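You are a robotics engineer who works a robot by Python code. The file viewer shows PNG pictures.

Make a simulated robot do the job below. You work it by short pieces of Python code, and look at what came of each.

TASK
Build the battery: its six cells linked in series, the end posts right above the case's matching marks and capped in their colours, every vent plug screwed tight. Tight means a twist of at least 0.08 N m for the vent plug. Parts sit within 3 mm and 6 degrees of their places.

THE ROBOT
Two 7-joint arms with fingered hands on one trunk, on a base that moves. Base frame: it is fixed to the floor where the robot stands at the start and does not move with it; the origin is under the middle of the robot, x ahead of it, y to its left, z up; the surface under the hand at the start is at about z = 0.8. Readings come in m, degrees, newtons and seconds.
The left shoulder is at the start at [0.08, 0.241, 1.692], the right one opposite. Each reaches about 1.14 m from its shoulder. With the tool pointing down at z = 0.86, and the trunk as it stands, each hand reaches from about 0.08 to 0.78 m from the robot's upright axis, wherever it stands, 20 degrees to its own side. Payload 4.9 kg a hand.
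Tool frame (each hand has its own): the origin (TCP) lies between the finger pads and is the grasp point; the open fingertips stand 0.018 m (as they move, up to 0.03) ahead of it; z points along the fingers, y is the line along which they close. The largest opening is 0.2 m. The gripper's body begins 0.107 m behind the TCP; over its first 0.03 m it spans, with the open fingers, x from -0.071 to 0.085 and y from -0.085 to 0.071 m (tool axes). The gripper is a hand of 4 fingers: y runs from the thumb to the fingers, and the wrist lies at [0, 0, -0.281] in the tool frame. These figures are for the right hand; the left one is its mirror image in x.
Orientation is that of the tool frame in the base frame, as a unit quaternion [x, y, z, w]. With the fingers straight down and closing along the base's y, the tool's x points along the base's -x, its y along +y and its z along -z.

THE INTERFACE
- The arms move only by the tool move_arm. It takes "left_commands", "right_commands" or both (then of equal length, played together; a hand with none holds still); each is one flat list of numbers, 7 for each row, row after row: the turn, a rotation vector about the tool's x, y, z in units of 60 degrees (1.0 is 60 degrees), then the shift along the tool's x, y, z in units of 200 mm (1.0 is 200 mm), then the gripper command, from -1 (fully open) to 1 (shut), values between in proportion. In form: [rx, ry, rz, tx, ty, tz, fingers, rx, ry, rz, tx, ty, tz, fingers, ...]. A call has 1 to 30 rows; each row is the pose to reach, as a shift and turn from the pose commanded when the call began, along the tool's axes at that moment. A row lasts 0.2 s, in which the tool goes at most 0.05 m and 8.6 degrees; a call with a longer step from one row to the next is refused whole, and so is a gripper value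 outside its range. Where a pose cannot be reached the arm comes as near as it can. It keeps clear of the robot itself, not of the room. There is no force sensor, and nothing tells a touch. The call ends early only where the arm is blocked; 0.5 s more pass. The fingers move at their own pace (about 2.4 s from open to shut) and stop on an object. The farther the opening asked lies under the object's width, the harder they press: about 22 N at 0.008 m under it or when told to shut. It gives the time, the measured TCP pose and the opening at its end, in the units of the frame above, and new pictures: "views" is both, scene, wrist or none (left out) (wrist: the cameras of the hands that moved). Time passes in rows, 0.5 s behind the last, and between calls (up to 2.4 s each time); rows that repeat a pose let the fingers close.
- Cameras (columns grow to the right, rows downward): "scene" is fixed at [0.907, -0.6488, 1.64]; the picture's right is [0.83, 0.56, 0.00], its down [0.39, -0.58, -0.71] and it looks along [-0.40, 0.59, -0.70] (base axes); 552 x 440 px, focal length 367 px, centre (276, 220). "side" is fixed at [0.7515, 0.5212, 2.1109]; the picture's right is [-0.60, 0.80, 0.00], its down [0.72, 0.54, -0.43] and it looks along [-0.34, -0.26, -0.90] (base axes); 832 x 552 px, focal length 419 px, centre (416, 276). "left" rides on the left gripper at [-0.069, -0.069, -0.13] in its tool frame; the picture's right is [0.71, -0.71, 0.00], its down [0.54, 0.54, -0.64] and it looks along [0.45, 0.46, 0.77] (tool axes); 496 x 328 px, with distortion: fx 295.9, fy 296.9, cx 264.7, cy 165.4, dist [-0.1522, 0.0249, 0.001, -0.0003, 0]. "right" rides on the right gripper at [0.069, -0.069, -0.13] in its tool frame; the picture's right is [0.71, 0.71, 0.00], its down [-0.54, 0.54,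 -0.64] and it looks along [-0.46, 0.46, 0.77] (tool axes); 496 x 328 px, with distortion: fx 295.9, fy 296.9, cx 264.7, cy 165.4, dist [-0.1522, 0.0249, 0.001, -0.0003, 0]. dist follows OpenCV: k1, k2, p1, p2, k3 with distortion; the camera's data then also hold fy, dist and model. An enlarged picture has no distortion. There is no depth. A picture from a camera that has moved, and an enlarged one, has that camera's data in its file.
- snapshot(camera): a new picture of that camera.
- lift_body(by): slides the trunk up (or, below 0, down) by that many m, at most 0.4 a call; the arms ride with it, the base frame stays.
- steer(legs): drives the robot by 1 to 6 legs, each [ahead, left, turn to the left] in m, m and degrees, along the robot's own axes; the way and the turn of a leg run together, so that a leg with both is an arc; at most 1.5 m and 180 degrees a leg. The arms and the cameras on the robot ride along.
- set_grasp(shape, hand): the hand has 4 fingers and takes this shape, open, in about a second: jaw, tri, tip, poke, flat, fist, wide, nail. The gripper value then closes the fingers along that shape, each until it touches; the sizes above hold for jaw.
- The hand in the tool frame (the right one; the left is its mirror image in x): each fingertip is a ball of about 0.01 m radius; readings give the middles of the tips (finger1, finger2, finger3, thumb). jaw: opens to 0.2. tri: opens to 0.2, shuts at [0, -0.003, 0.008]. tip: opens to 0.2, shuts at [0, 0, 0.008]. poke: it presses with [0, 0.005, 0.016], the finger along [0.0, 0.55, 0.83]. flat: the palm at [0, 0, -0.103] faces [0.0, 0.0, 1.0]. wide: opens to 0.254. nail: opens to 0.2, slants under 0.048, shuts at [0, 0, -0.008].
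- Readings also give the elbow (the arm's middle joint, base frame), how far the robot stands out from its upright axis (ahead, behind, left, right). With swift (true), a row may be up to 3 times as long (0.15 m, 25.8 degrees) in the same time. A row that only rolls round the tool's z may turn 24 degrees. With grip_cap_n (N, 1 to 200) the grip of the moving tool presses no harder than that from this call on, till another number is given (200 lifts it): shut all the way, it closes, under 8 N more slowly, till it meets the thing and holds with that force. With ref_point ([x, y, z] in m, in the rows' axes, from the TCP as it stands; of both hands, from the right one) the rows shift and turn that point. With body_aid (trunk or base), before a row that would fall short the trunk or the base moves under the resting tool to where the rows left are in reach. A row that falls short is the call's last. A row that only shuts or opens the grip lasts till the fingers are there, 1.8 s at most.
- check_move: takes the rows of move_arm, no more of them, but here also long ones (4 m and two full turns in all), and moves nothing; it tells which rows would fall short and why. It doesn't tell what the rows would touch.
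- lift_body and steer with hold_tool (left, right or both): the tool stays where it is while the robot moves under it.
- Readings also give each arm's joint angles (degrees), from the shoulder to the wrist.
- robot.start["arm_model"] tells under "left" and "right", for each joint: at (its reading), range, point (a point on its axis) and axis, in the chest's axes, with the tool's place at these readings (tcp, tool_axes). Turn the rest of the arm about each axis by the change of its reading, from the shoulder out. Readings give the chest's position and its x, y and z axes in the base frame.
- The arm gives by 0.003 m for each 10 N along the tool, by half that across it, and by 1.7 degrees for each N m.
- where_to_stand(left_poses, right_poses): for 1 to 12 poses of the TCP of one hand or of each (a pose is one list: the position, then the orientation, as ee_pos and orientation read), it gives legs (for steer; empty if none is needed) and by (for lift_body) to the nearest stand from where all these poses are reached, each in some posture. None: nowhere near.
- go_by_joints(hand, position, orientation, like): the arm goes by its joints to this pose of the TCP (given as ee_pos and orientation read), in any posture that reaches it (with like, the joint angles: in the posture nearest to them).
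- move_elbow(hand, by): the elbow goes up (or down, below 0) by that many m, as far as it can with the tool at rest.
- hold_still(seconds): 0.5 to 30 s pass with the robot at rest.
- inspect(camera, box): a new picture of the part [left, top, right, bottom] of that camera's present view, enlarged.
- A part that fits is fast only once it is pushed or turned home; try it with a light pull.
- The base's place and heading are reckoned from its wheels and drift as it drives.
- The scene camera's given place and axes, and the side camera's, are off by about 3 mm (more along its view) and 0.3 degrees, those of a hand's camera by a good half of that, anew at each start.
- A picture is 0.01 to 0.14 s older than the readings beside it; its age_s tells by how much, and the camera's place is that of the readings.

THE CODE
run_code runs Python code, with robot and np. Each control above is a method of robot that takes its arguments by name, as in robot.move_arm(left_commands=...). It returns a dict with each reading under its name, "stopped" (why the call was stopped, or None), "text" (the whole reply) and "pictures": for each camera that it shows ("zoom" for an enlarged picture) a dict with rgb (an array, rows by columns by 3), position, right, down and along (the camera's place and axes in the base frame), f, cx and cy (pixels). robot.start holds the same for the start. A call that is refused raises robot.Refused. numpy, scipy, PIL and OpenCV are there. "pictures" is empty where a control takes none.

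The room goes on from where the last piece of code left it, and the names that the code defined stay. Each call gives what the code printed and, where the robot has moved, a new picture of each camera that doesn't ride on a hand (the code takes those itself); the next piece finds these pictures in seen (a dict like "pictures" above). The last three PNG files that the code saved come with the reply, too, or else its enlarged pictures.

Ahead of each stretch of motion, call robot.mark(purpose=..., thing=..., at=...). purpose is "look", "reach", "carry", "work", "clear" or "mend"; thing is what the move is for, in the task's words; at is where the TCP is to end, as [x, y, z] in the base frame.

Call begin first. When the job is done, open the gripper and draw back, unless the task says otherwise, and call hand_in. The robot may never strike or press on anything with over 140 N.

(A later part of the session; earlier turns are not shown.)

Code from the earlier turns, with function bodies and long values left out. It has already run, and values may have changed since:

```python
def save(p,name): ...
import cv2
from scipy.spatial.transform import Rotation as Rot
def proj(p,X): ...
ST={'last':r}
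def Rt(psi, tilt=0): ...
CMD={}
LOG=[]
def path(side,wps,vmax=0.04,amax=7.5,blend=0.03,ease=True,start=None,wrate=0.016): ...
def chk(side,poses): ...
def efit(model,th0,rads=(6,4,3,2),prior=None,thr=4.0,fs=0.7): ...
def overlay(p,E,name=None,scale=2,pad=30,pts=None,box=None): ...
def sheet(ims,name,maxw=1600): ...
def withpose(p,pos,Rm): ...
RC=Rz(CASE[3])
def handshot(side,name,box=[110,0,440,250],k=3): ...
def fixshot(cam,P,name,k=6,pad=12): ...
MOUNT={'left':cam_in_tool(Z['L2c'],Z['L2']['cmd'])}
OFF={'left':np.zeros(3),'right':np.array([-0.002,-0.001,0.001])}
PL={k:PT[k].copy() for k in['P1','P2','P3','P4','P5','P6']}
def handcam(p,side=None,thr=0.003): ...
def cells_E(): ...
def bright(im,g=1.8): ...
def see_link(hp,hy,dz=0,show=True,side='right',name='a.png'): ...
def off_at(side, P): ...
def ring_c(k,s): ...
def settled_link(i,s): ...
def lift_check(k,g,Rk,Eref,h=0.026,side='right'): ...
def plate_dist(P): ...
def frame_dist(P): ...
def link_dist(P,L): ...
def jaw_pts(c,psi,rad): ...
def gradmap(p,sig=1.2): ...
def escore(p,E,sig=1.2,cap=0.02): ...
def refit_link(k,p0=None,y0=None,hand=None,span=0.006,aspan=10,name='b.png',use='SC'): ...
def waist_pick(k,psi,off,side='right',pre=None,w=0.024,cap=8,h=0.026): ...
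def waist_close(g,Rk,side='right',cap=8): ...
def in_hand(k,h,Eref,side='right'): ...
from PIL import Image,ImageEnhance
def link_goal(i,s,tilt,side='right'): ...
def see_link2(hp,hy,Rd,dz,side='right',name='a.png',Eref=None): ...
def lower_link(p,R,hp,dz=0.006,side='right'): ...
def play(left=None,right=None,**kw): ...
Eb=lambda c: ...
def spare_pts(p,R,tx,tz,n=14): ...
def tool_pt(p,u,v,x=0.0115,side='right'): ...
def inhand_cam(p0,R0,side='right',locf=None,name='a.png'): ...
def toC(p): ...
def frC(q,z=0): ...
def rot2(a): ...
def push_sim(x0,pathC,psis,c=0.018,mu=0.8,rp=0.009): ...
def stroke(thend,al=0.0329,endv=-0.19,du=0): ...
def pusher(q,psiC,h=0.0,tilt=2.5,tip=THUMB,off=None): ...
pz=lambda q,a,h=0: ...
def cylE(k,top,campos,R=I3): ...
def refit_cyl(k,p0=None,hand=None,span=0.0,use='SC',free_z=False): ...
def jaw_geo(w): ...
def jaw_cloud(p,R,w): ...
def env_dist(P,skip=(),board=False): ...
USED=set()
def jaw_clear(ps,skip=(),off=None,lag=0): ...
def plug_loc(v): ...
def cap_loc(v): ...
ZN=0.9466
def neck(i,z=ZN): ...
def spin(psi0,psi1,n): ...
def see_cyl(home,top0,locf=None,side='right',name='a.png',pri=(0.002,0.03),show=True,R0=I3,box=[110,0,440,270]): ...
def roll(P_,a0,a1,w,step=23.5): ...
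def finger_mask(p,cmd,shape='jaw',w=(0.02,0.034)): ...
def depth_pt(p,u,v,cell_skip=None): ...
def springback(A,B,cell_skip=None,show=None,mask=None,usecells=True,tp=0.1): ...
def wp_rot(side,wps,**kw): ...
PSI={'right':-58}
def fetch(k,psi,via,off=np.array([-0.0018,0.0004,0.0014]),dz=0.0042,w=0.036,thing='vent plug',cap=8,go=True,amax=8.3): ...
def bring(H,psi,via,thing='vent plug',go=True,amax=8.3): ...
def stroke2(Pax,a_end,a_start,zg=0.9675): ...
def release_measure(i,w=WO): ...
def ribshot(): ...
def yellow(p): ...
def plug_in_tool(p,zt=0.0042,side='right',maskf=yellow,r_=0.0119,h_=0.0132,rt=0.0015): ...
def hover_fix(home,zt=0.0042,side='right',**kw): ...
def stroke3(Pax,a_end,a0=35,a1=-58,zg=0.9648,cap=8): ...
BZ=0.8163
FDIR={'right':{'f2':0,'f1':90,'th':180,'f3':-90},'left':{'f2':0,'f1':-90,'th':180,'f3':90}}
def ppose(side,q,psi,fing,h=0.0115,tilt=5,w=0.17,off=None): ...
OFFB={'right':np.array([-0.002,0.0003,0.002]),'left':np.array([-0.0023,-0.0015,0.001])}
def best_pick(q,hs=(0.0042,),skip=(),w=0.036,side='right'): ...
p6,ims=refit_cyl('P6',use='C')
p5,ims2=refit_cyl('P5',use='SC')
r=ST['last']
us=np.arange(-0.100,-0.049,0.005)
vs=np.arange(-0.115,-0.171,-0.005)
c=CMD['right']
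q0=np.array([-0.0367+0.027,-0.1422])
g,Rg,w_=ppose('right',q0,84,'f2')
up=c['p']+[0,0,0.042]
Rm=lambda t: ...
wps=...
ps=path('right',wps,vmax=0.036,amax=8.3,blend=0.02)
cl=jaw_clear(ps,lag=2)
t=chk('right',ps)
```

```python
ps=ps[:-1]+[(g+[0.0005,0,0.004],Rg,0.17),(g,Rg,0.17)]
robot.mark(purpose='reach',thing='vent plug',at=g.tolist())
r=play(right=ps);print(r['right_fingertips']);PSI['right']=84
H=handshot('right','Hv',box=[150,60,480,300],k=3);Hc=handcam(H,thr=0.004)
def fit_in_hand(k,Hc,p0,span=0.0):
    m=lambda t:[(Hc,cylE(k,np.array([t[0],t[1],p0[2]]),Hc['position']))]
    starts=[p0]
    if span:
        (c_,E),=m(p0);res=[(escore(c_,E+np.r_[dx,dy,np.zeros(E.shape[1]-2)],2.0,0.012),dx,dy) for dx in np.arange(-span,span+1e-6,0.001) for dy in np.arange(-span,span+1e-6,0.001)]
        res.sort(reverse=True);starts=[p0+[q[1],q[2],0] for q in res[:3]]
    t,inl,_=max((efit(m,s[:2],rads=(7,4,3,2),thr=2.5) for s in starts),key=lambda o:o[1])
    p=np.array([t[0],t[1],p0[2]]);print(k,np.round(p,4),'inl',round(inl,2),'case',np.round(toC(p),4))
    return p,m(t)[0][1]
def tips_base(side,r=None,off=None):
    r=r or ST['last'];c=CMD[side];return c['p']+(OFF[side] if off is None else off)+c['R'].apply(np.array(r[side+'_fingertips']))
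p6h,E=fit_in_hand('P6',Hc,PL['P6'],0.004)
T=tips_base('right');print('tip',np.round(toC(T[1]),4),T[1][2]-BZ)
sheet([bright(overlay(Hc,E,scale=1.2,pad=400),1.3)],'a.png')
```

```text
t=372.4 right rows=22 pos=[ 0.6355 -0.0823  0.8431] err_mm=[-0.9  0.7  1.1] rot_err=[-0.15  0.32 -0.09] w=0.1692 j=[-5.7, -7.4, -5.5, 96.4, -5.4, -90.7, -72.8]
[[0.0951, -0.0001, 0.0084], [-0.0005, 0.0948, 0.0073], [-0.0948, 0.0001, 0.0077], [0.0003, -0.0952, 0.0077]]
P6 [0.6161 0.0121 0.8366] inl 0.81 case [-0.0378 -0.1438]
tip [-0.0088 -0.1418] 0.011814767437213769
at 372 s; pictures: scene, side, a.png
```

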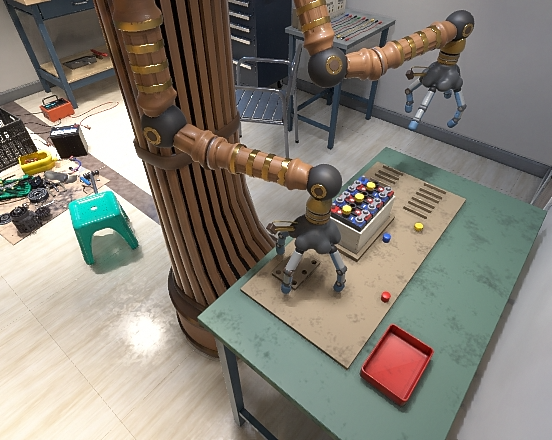

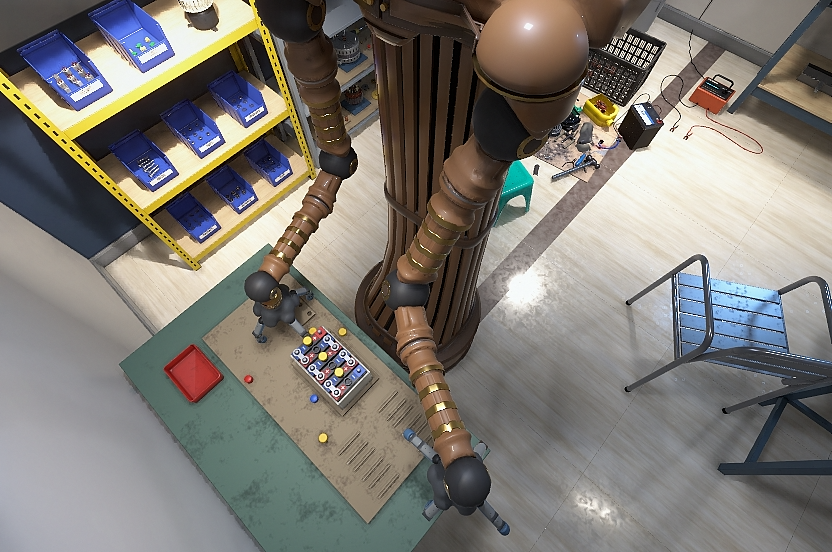

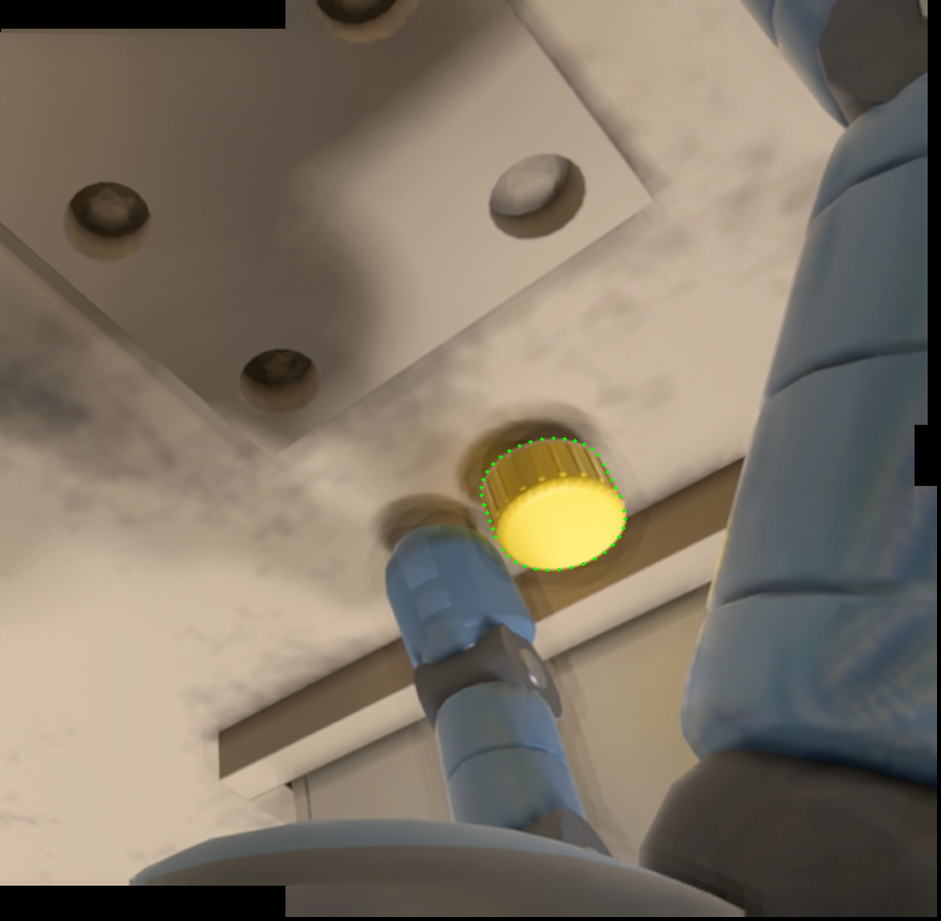

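```python
def slide(side,steps):
    """steps: case-frame offsets of the hand from where it is"""
    c=CMD[side];return [(c['p']+RC.apply([a,b,0]),c['R'],c['w']) for a,b in steps]
ps=slide('right',[(-0.005,-0.0015),(-0.012,-0.0016),(-0.020,-0.0016),(-0.028,-0.0016),(-0.032,-0.0016)])
robot.mark(purpose='work',thing='vent plug',at=ps[-1][0].tolist())
r=play(right=ps);print(r['right_fingertips'])
H=handshot('right','Hv',box=[200,100,480,300],k=3);Hc=handcam(H,thr=0.004)
p6h,E=fit_in_hand('P6',Hc,frC([-0.0628,-0.144],0.8366),0.007)
T=tips_base('right');print('tip',np.round(toC(T[1]),4),T[1][2]-BZ)
sheet([bright(overlay(Hc,E,scale=1.5,pad=200),1.3)],'a.png')
```

```text
t=373.8 right rows=5 pos=[ 0.6036 -0.0819  0.8417] err_mm=[-0.8 -0.7 -0.3] rot_err=[ 0.08  0.3  -0.09] w=0.1692 j=[-2.1, -11.5, -8.9, 100.1, -6.5, -90.3, -73.0]
[[0.0951, -0.0001, 0.0084], [-0.0005, 0.0948, 0.0073], [-0.0948, 0.0001, 0.0077], [0.0003, -0.0952, 0.0077]]
P6 [0.5903 0.0181 0.8366] inl 0.62 case [-0.0641 -0.1405]
tip [-0.0408 -0.1434] 0.011814767437213769
at 374 s; pictures: scene, side, a.png
```

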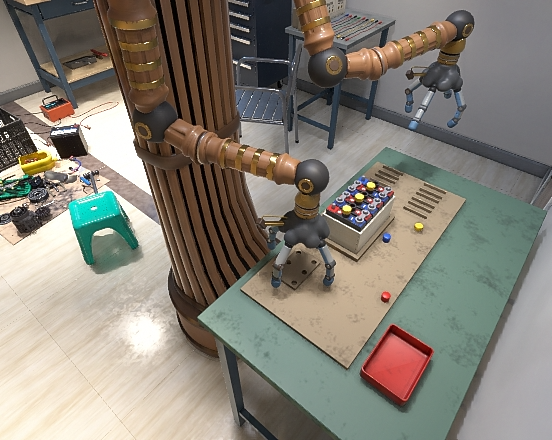

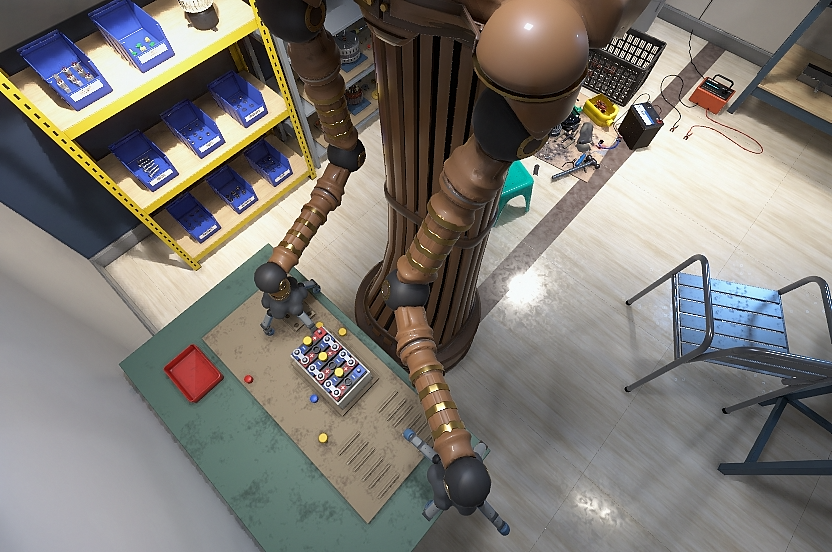

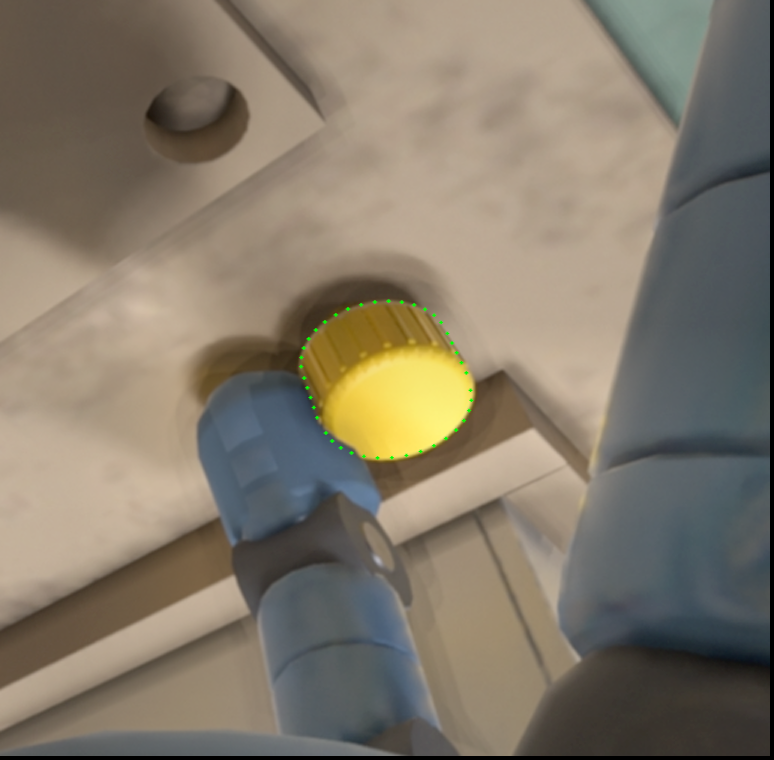

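```python
c=CMD['right']
ps1=slide('right',[(0.0003,0.005),(-0.006,0.0062),(-0.014,0.0058),(-0.021,0.0055),(-0.023,0.0055)])
PL['P6']=frC([-0.087,-0.1415],0.8366)
e=dict(p=ps1[-1][0],R=ps1[-1][1],w=0.17)
Hh=PL['P6']+[0,0,0.027]-OFFB['right']
ps2=[(e['p']+RC.apply([0.004,0,0.006]),e['R'],0.166)]
e2=dict(p=ps2[0][0],R=e['R'],w=0.166)
ps2+=path('right',[(e['p']+RC.apply([0.004,0,0.028]),Rt(86),0.135),(Hh*0.75+e['p']*0.25+[0,0,0.008],Rt(93),0.05),(Hh,Rt(96),0.035)],start=e2,vmax=0.02,amax=8,blend=0.012,wrate=0.017)
cl=jaw_clear(ps2,lag=2);t=chk('right',ps1+ps2);print(len(ps2),cl,jaw_clear(ps2,lag=0),t.split('\n')[0])
for p,R,w in ps2: print(np.round(toC(p),3),round(p[2],3),round(w,3))
```

```text
11 [ 5  5 12 17  8  5  6 10 12 13 11] [ 5  5 13 19 15 11  9 10 12 13 12] every row is in reach
[-0.059 -0.232] 0.848 0.166
[-0.059 -0.232] 0.852 0.16
[-0.059 -0.232] 0.863 0.145
[-0.06  -0.227] 0.869 0.129
[-0.064 -0.215] 0.869 0.113
[-0.068 -0.202] 0.868 0.098
[-0.072 -0.19 ] 0.867 0.082
[-0.075 -0.177] 0.866 0.066
[-0.079 -0.164] 0.865 0.051
[-0.083 -0.148] 0.862 0.039
[-0.085 -0.142] 0.862 0.035
at 374 s; pictures: scene, side
```

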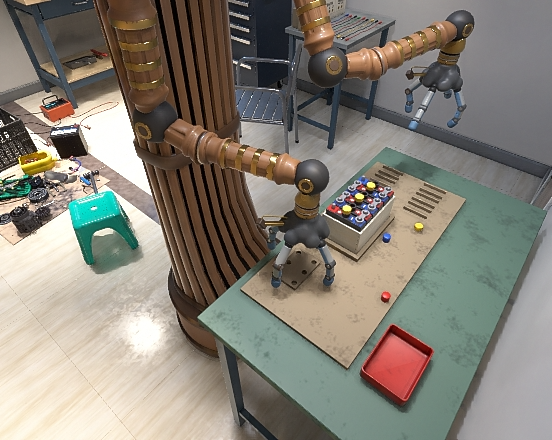

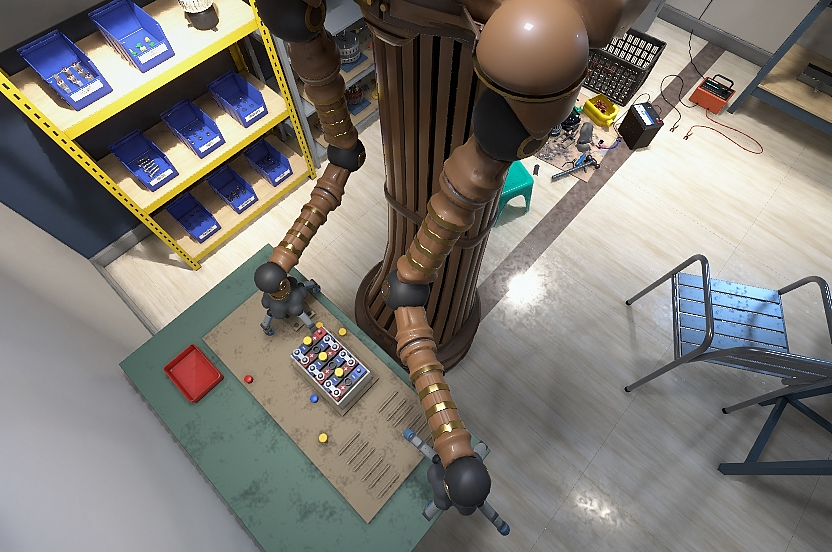

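```python
robot.mark(purpose='work',thing='vent plug',at=ps1[-1][0].tolist())
r=play(right=ps1)
robot.mark(purpose='reach',thing='vent plug',at=Hh.tolist())
r=play(right=ps2);PSI['right']=96;print(r['right_fingertips'])
H=handshot('right','Hv',box=[130,20,420,260],k=3);Hc=handcam(H,thr=0.004)
p6h,E=fit_in_hand('P6',Hc,PL['P6'],0.008)
p6c,ims=refit_cyl('P6',p0=p6h,use='C',span=0.003)
sheet([bright(overlay(Hc,E,scale=1.2,pad=250),1.3)]+ims,'a.png')
```

```text
t=375.5 right rows=5 pos=[ 0.5819 -0.0728  0.8435] err_mm=[-0.2  0.6  1.5] rot_err=[ 0.08  0.3  -0.21] w=0.1692 j=[-2.7, -13.9, -9.6, 102.2, -7.0, -90.1, -71.7]
t=378.2 right rows=11 pos=[0.5681 0.0198 0.8618] err_mm=[-1.3  0.6  0.2] rot_err=[-0.1  -0.23 -0.04] w=0.0437 j=[-7.6, -13.7, -15.1, 104.4, -3.7, -90.9, -73.8]
[[0.0296, 0.0003, 0.0084], [0.0004, 0.0303, 0.0077], [-0.0301, 0.0001, 0.0079], [0.0, -0.0339, 0.0078]]
P6 [0.5713 0.0205 0.8366] inl 0.64 case [-0.0832 -0.1401]
P6 [0.5714 0.0197 0.8366] moved [4.  0.2 0. ] inl 0.71 case [-0.083  -0.1409]
at 378 s; pictures: scene, side, a.png
```

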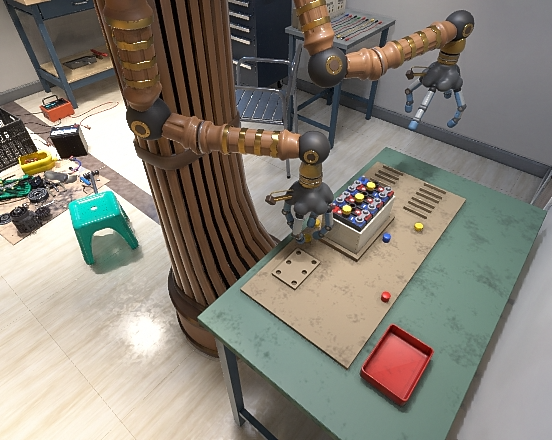

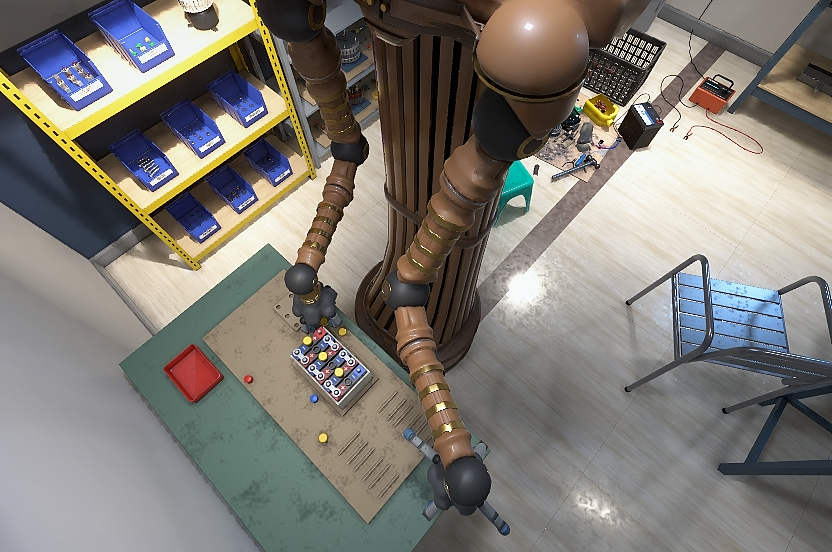

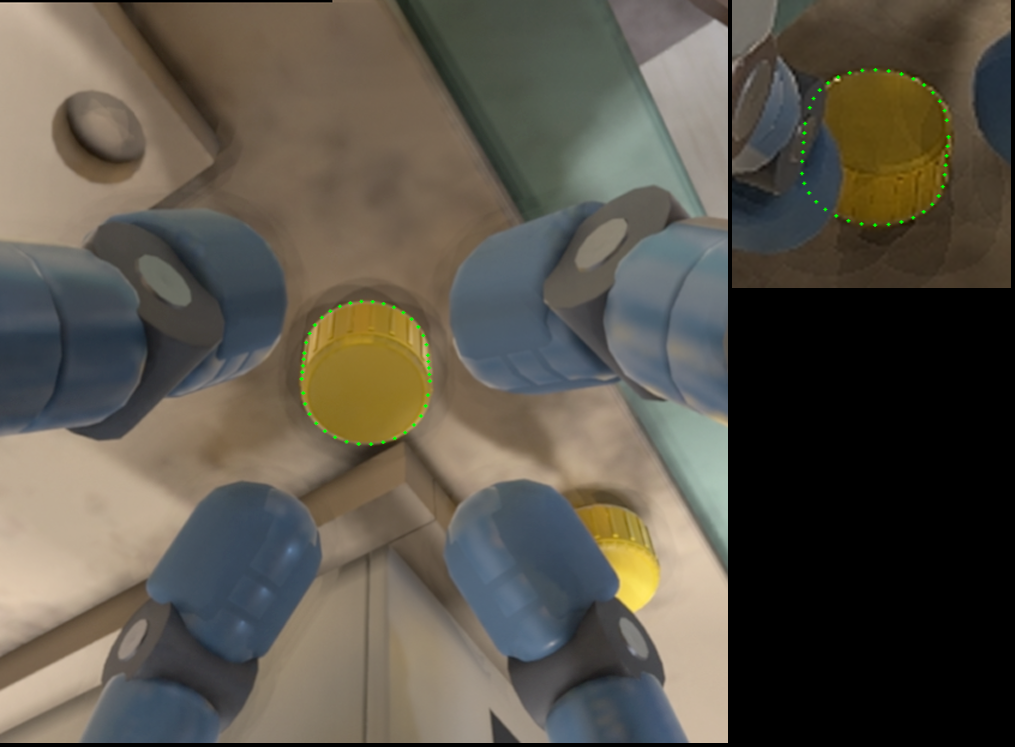

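```python
PL['P6']=np.array([0.5712,0.0204,0.8366]);print(best_pick(toC(PL['P6']),hs=(0.005,),skip=('P6',),w=0.034))
DZ=0.005
g=PL['P6']+[0,0,DZ]-np.array([-0.0017,0.0006,0.0014])
ps=[(g+[-0.0005,0,0.016],Rt(99),0.034),(g+[0,0,0.008],Rt(100),0.034),(g+[0,0,0.002],Rt(100),0.034),(g,Rt(100),0.034)]
print(jaw_clear(ps,('P6',)),chk('right',ps).split('\n')[0])
robot.mark(purpose='reach',thing='vent plug',at=g.tolist())
r=play(right=ps+[(g,Rt(100),0.0)],grip_cap_n=8);print(r['right_fingertips']);PSI['right']=100;USED.add('P6')
H=handshot('right','Hv',box=[170,40,370,220],k=4);save(H,'a.png');print(plug_in_tool(H,DZ))
Hn=neck(2,0.9745)-np.r_[OFF['right'][:2],0]
via=lambda c,H:[(c['p']+RC.apply([-0.004,-0.006,0.04]),101,0.0),(c['p']+RC.apply([-0.002,-0.004,0.135]),108,0.0),(np.r_[c['p'][:2]*0.7+H[:2]*0.3,1.004],117,0.0)]
bring(Hn,129,via,go=False)
```

```text
[(np.float64(4.7), 15, 0.005), (np.float64(4.0), 18, 0.005), (np.float64(3.4), 12, 0.005)]
[8 6 6 5] every row is in reach
t=380.8 right rows=5 pos=[0.5727 0.0211 0.84  ] err_mm=[-0.2  1.3 -0.2] rot_err=[-0.11 -0.01 -0.24] w=0.0196 j=[-8.1, -12.7, -14.6, 100.7, -3.4, -88.3, -77.4]
[[0.0185, -0.0011, 0.0082], [-0.0001, 0.0191, 0.008], [-0.0188, -0.0006, 0.0077], [-0.0001, -0.0201, 0.0083]]
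plug in tool [ 1.  -0.6] res [ 4.5 -4.5  3.3 -4.4]
[ 0.001  -0.0006  0.005 ]
10 [ 9 16 21 30 40 36 27 19 11  4] every row is in reach
at 381 s; pictures: scene, side, a.png
```

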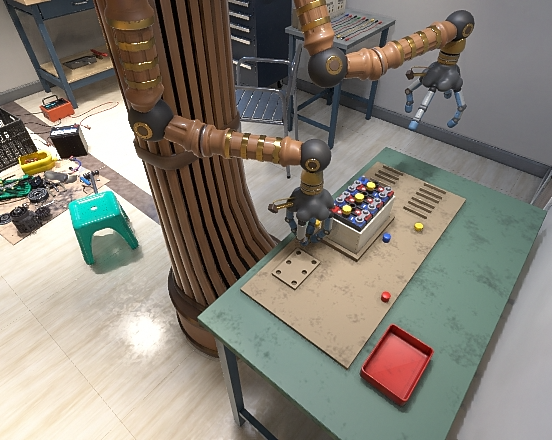

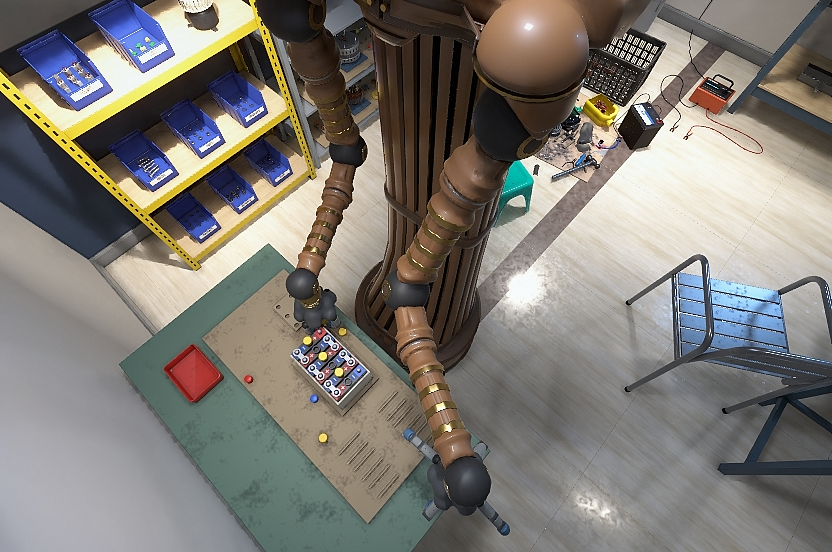

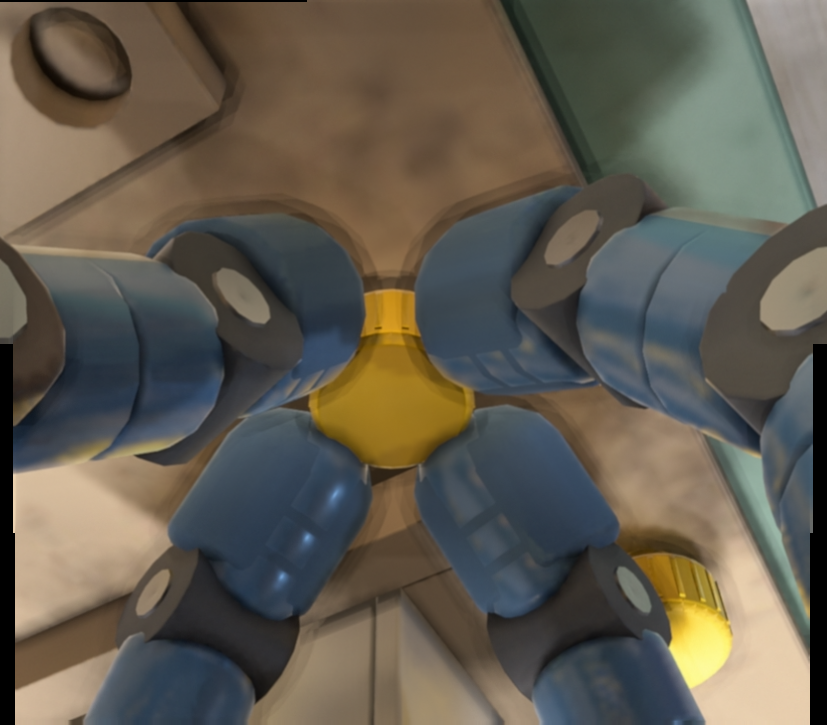

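```python
for L_ in LOG[-62:]:
    print(L_[0],L_[1],np.round(L_[2],4),L_[5])
a,b=MOUNT['right'];cam=withpose(H,a,b.as_matrix())
th=np.linspace(0,2*np.pi,60);ring=lambda rr,z:np.c_[rr*np.cos(th),rr*np.sin(th),np.full(60,z)]
im=np.asarray(H['rgb']).astype(np.uint8).copy()
for M in (ring(0.0104,DZ),ring(0.0119,DZ+0.0015),ring(0.0119,DZ+0.0132)):
    for u in proj(cam,M):cv2.circle(im,(int(u[0]),int(u[1])),1,(0,255,0),-1)
Image.fromarray(im[200:560,220:580]).resize((900,900)).save('a.png')
```

```text
215.4 left [0.7098 0.6002 1.0107] 0.1269
215.4 right [0.7192 0.2114 0.9568] 0.01
216.9 right [0.7185 0.2131 0.9417] 0.01
218.2 right [0.7185 0.2131 0.9417] 0.0237
221.5 right [0.8467 0.0353 0.874 ] 0.1531
227.3 right [0.8412 0.038  0.8498] 0.0412
229.2 right [0.8212 0.0454 0.815 ] 0.0236
230.3 right [0.8212 0.0454 0.815 ] 0.0112
231.5 right [0.8233 0.0454 0.845 ] 0.0103
234.6 right [0.6256 0.1248 0.9583] 0.0099
236.2 right [0.6256 0.1239 0.9447] 0.0
240.1 right [ 0.6983 -0.0708  0.8743] 0.1566
243.4 right [ 0.6908 -0.0962  0.8343] 0.1696
247.5 right [ 0.6841 -0.0739  0.8484] 0.0415
249.6 right [ 0.6881 -0.0546  0.8159] 0.0238
250.9 right [ 0.6881 -0.0546  0.8159] 0.0086
252.2 right [ 0.6881 -0.0567  0.8459] 0.007
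256.3 right [0.6319 0.1887 0.9625] 0.0065
257.8 right [0.6313 0.1889 0.9482] 0.0065
259.2 right [0.6313 0.1889 0.9482] 0.0228
262.1 right [0.7  0.04 1.01] 0.1028
266.7 right [ 0.7362 -0.0353  0.8644] 0.0379
269.3 right [ 0.7358 -0.036   0.8397] 0.0218
270.4 right [ 0.7358 -0.036   0.8697] 0.0221
272.9 right [0.6621 0.0695 0.9736] 0.0221
273.9 right [0.6613 0.0689 0.9651] 0.022
275.8 right [0.6614 0.0683 0.9651] 0.0221
278.2 right [0.6614 0.0683 0.9651] 0.0225
284.6 right [0.6614 0.0683 0.9675] 0.0195
287.0 right [0.6614 0.0683 0.9645] 0.0211
288.3 right [0.6614 0.0683 0.9645] 0.0212
289.6 right [0.6614 0.0683 0.9645] 0.021
294.0 right [0.6614 0.0683 0.9648] 0.0191
295.5 right [0.6614 0.0683 0.9638] 0.0198
296.5 right [0.6614 0.0683 0.9638] 0.019
297.8 right [0.6614 0.0683 0.9638] 0.0328
304.5 right [ 0.7233 -0.1262  0.8394] 0.019
307.7 right [0.6687 0.1341 0.9737] 0.0175
308.8 right [0.6702 0.1341 0.9654] 0.0184
313.1 right [0.6688 0.1338 0.9654] 0.0186
319.0 right [0.6688 0.1338 0.9675] 0.0201
322.9 right [0.6688 0.1338 0.9645] 0.0199
327.4 right [0.6688 0.1338 0.9648] 0.0195
329.3 right [0.6688 0.1338 0.964 ] 0.0192
330.4 right [0.6688 0.1338 0.964 ] 0.0323
331.5 right [0.6688 0.1338 0.964 ] 0.0179
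332.8 right [0.6688 0.1338 0.964 ] 0.0178
334.3 right [0.6688 0.1338 0.964 ] 0.0344
341.8 right [0.8477 0.167  0.8392] 0.0192
345.5 right [0.675  0.1993 0.9737] 0.0193
346.4 right [0.6766 0.1991 0.9649] 0.0193
350.3 right [0.6763 0.1992 0.9649] 0.0194
356.2 right [0.6763 0.1992 0.9675] 0.0168
360.1 right [0.6763 0.1992 0.9645] 0.0164
364.4 right [0.6763 0.1992 0.9648] 0.0196
366.3 right [0.6763 0.1992 0.964 ] 0.0185
367.7 right [0.6763 0.1992 0.964 ] 0.0334
372.4 right [ 0.6364 -0.083   0.842 ] 0.1692
373.8 right [ 0.6044 -0.0812  0.842 ] 0.1692
375.5 right [ 0.5821 -0.0734  0.842 ] 0.1692
378.2 right [0.5694 0.0192 0.8616] 0.0437
380.8 right [0.5729 0.0198 0.8402] 0.0196
at 381 s; pictures: a.png
```

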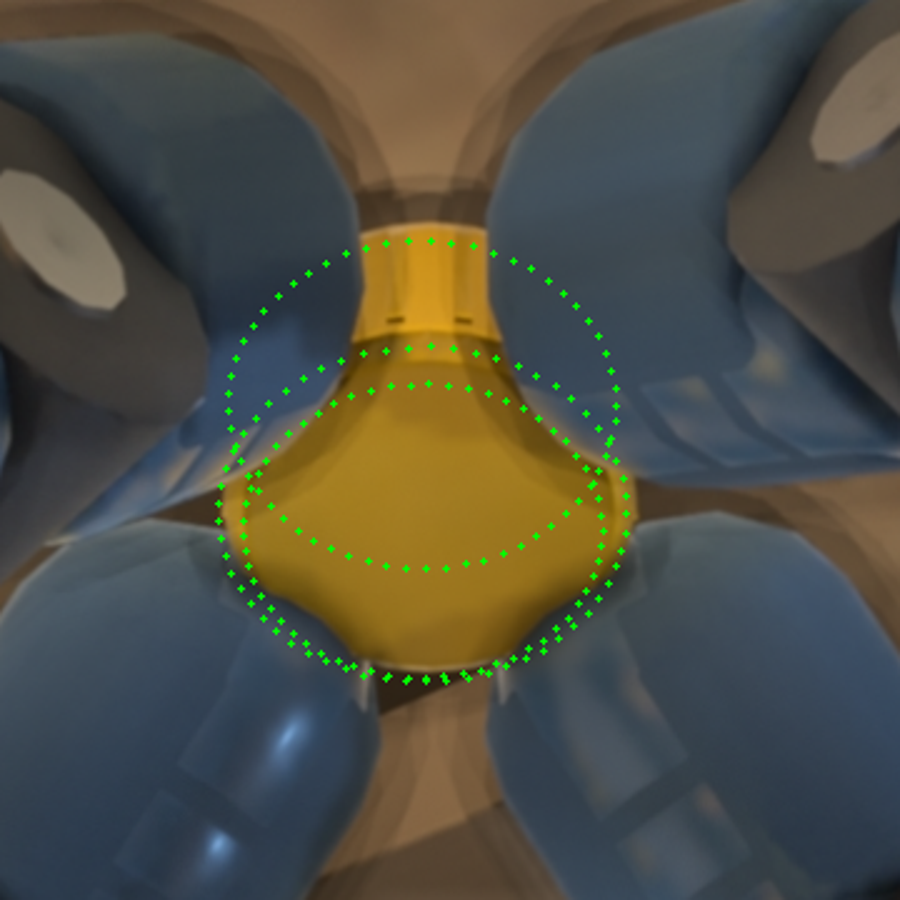

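```python
bring(Hn,129,via,go=True)
top,off,q=hover_fix(neck(2,ZN+0.0132),zt=DZ)
H=handshot('right','Hv',box=[130,20,420,260],k=3);save(H,'a.png')
C=fixshot('scene',[neck(2,0.93)+[-0.05,-0.05,0],neck(2,0.99)+[0.05,0.05,0],neck(2,0.93)+[0.05,-0.05,0]],'Cv');save(C,'c.png')
```

```text
10 [ 9 16 21 30 40 36 27 19 11  4] every row is in reach
t=383.3 right rows=10 pos=[0.6648 0.1004 0.9747] err_mm=[ 0.5 -0.5  0.2] rot_err=[-0.29  0.14 -0.21] w=0.0196 j=[-14.3, 3.8, -17.1, 103.3, 1.0, -106.9, -97.4]
[[0.0192, -0.0003, 0.0075], [-0.0001, 0.0191, 0.008], [-0.0188, -0.0006, 0.0077], [-0.0001, -0.0201, 0.0083]]
locate: d [-0.1  0.8 -0.4] [-0.17 -0.14  0.03] inl 0.31 tcp-cmd [-1.6  1.6  1.2]
plug in tool [ 0.4 -0.1] res [ 2.  -2.   6.5 -7.8]
top vs home [-0.4  0.4 10.9]
at 383 s; pictures: scene, side, b.png, a.png, c.png
```

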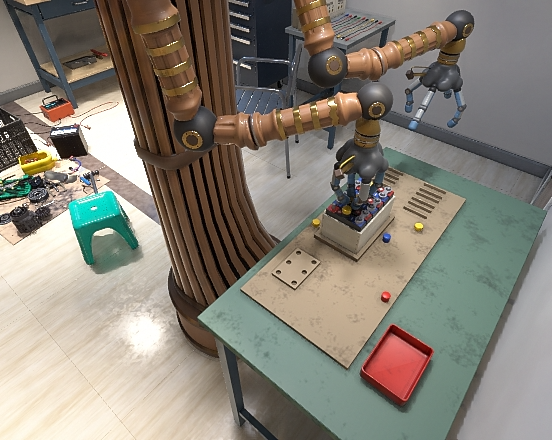

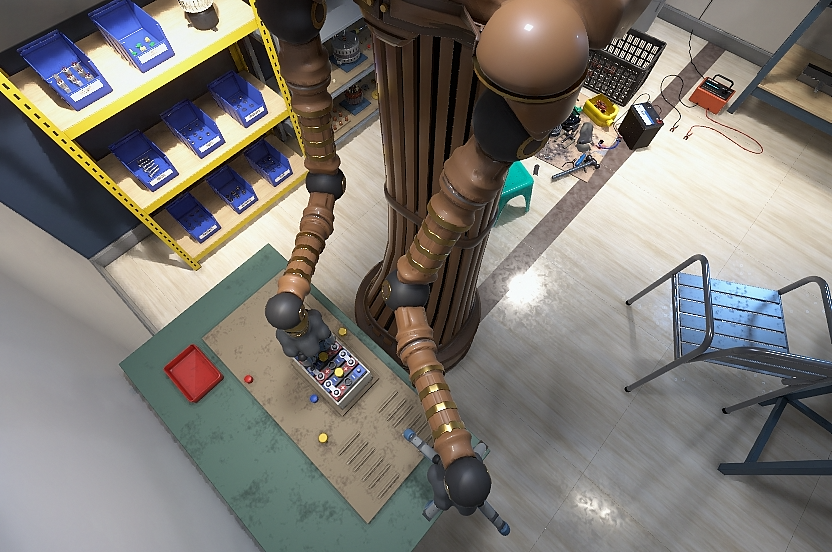

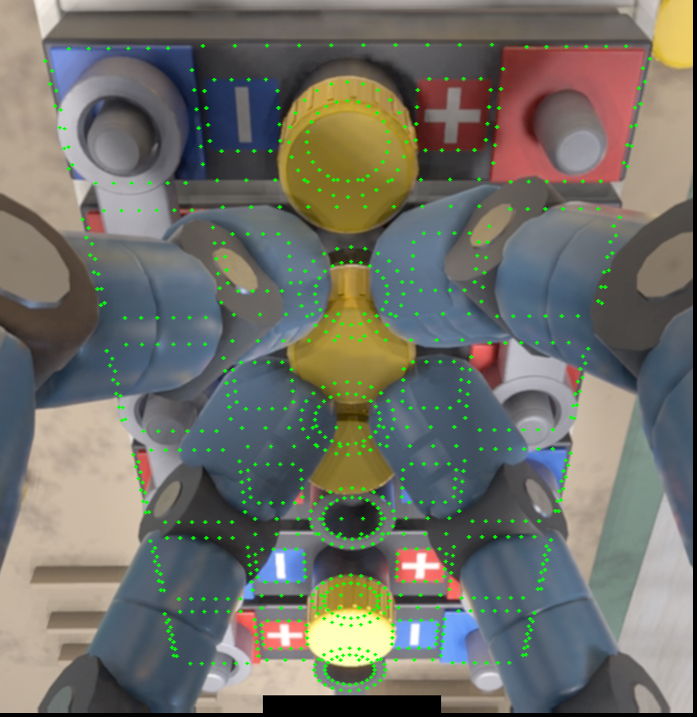

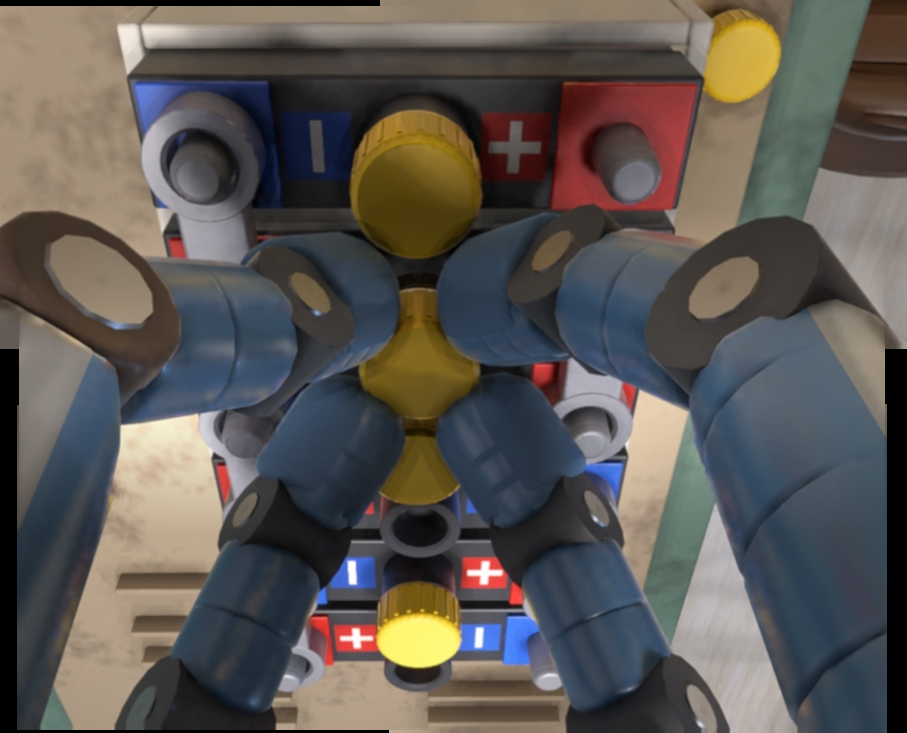

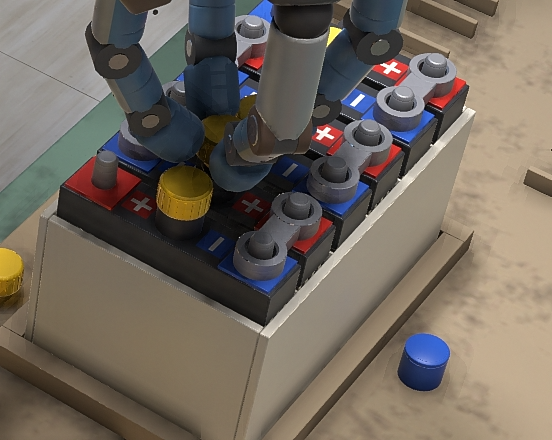

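```python
c=CMD['right'];Pax=c['p']+RC.apply([0.0003,-0.0004,0]);Pax[2]=0.9658
ps=[(Pax+[0,0,0.005],Rt(133),0.0),(Pax+[0,0,0.0015],Rt(135),0.0),(Pax,Rt(135),0.0),(Pax,Rt(131),0.0),(Pax,Rt(127),0.0)]
robot.mark(purpose='carry',thing='vent plug',at=Pax.tolist())
r=play(right=ps);print(r['right_fingertips']);PSI['right']=127
top,off,q=hover_fix(neck(2,ZN+0.0132),zt=DZ)
C=fixshot('scene',[neck(2,0.93)+[-0.03,-0.03,0],neck(2,0.98)+[0.03,0.03,0],neck(2,0.93)+[0.03,-0.03,0]],'Cv');sheet([bright(cv2.resize(np.asarray(C['rgb']).astype(np.uint8),None,fx=2,fy=2,interpolation=cv2.INTER_CUBIC),1.5)],'c.png')
```

```text
t=384.7 right rows=5 pos=[0.6646 0.1    0.9683] err_mm=[ 0.  -0.4  2.5] rot_err=[-0.11 -0.04  0.34] w=0.0204 j=[-14.2, 3.7, -17.0, 102.6, 1.1, -105.9, -96.0]
[[0.0189, -0.0008, 0.0083], [0.0014, 0.0192, 0.0075], [-0.0184, 0.0016, 0.0074], [-0.0002, -0.019, 0.0082]]
locate: d [0.7 0.8 2.9] [ 0.11 -0.33  0.58] inl 0.3 tcp-cmd [-0.8  1.6  4.5]
plug in tool [-6.9  7.8] res [  4.3  -4.3  45.3 -53.2]
top vs home [ 0.6 10.9  5.5]
at 385 s; pictures: scene, side, b.png, c.png
```

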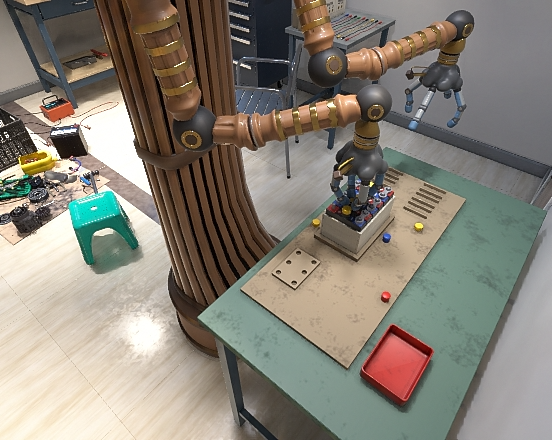

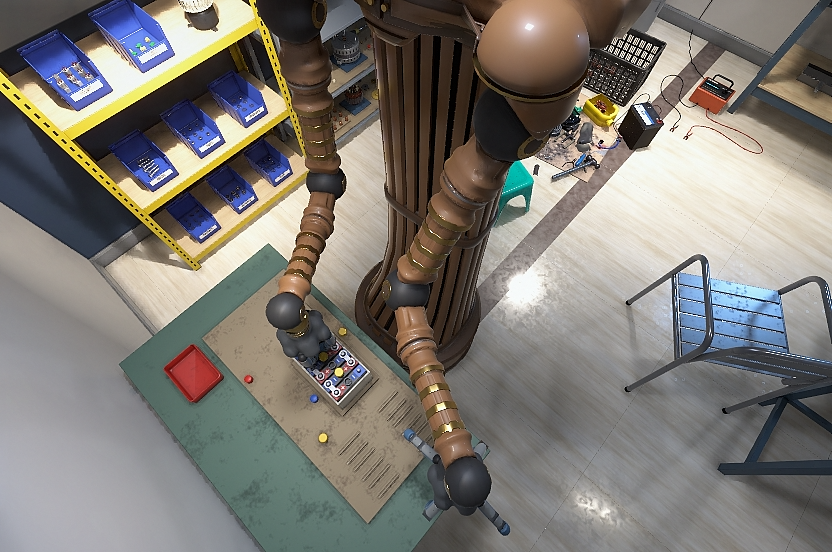

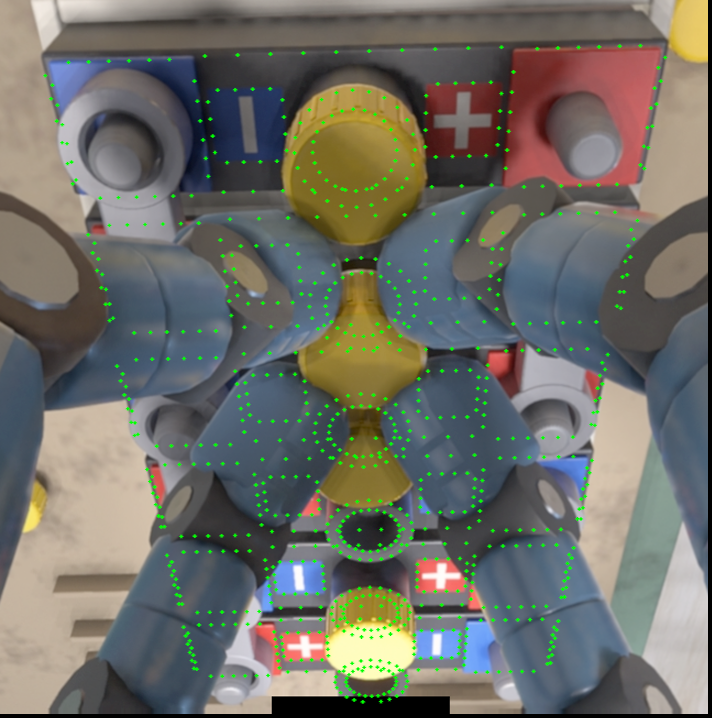

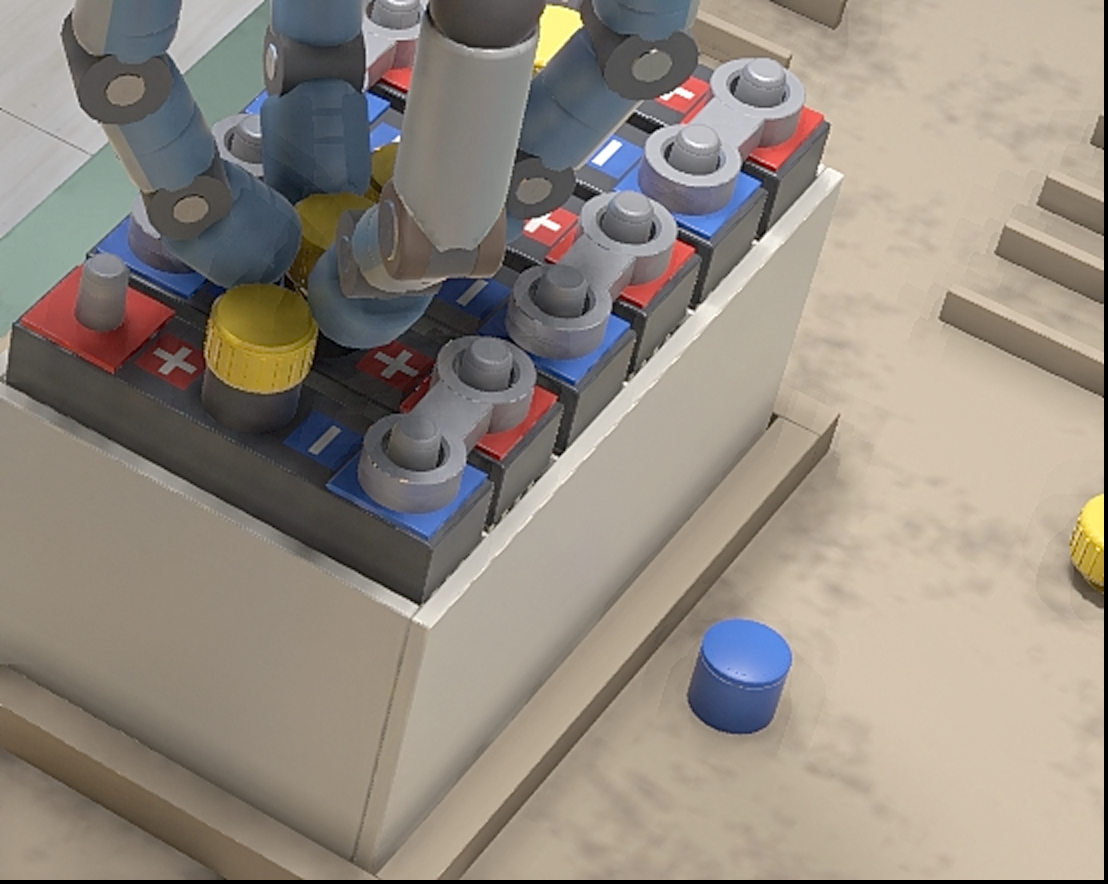

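```python
rb=[ribshot()]
Pu=Pax+[0,0,0.003]
ps=[(Pax+[0,0,0.0015],Rt(129),0.0),(Pax+[0,0,0.0015],Rt(129),0.031),(Pax+[0,0,0.009],Rt(129),0.031),(Pax+[0,0,0.02],Rt(129),0.031)]
robot.mark(purpose='work',thing='vent plug',at=ps[-1][0].tolist())
r=play(right=ps);print(r['right_fingertips']);PSI['right']=129
p_,R_,off,Rc=see_cyl(neck(2,ZN+0.0132),neck(2,ZN+0.019))
H=handshot('right','Hv',box=[170,20,370,220],k=4);save(H,'c.png')
```

```text
t=386.7 right rows=4 pos=[0.6634 0.101  0.9869] err_mm=[-1.2  0.6  1.1] rot_err=[0.07 0.15 0.01] w=0.0319 j=[-14.2, 3.9, -17.2, 104.8, 1.2, -108.5, -97.4]
[[0.0247, -0.0003, 0.0087], [0.001, 0.0247, 0.0084], [-0.0254, 0.0, 0.0079], [-0.0002, -0.0242, 0.0083]]
locate: d [-0.7  0.9  0.6] [-0.02 -0.22  0.11] inl 0.35 tcp-cmd [-2.2  1.7  2.2]
top vs home (u,v,z) [-0.6  1.2  4.9] axis [-0.8 -0.3] [0.48 0.6 ] in tool [-0.5  0.6 23.3]
at 387 s; pictures: scene, side, a.png, b.png, c.png
```

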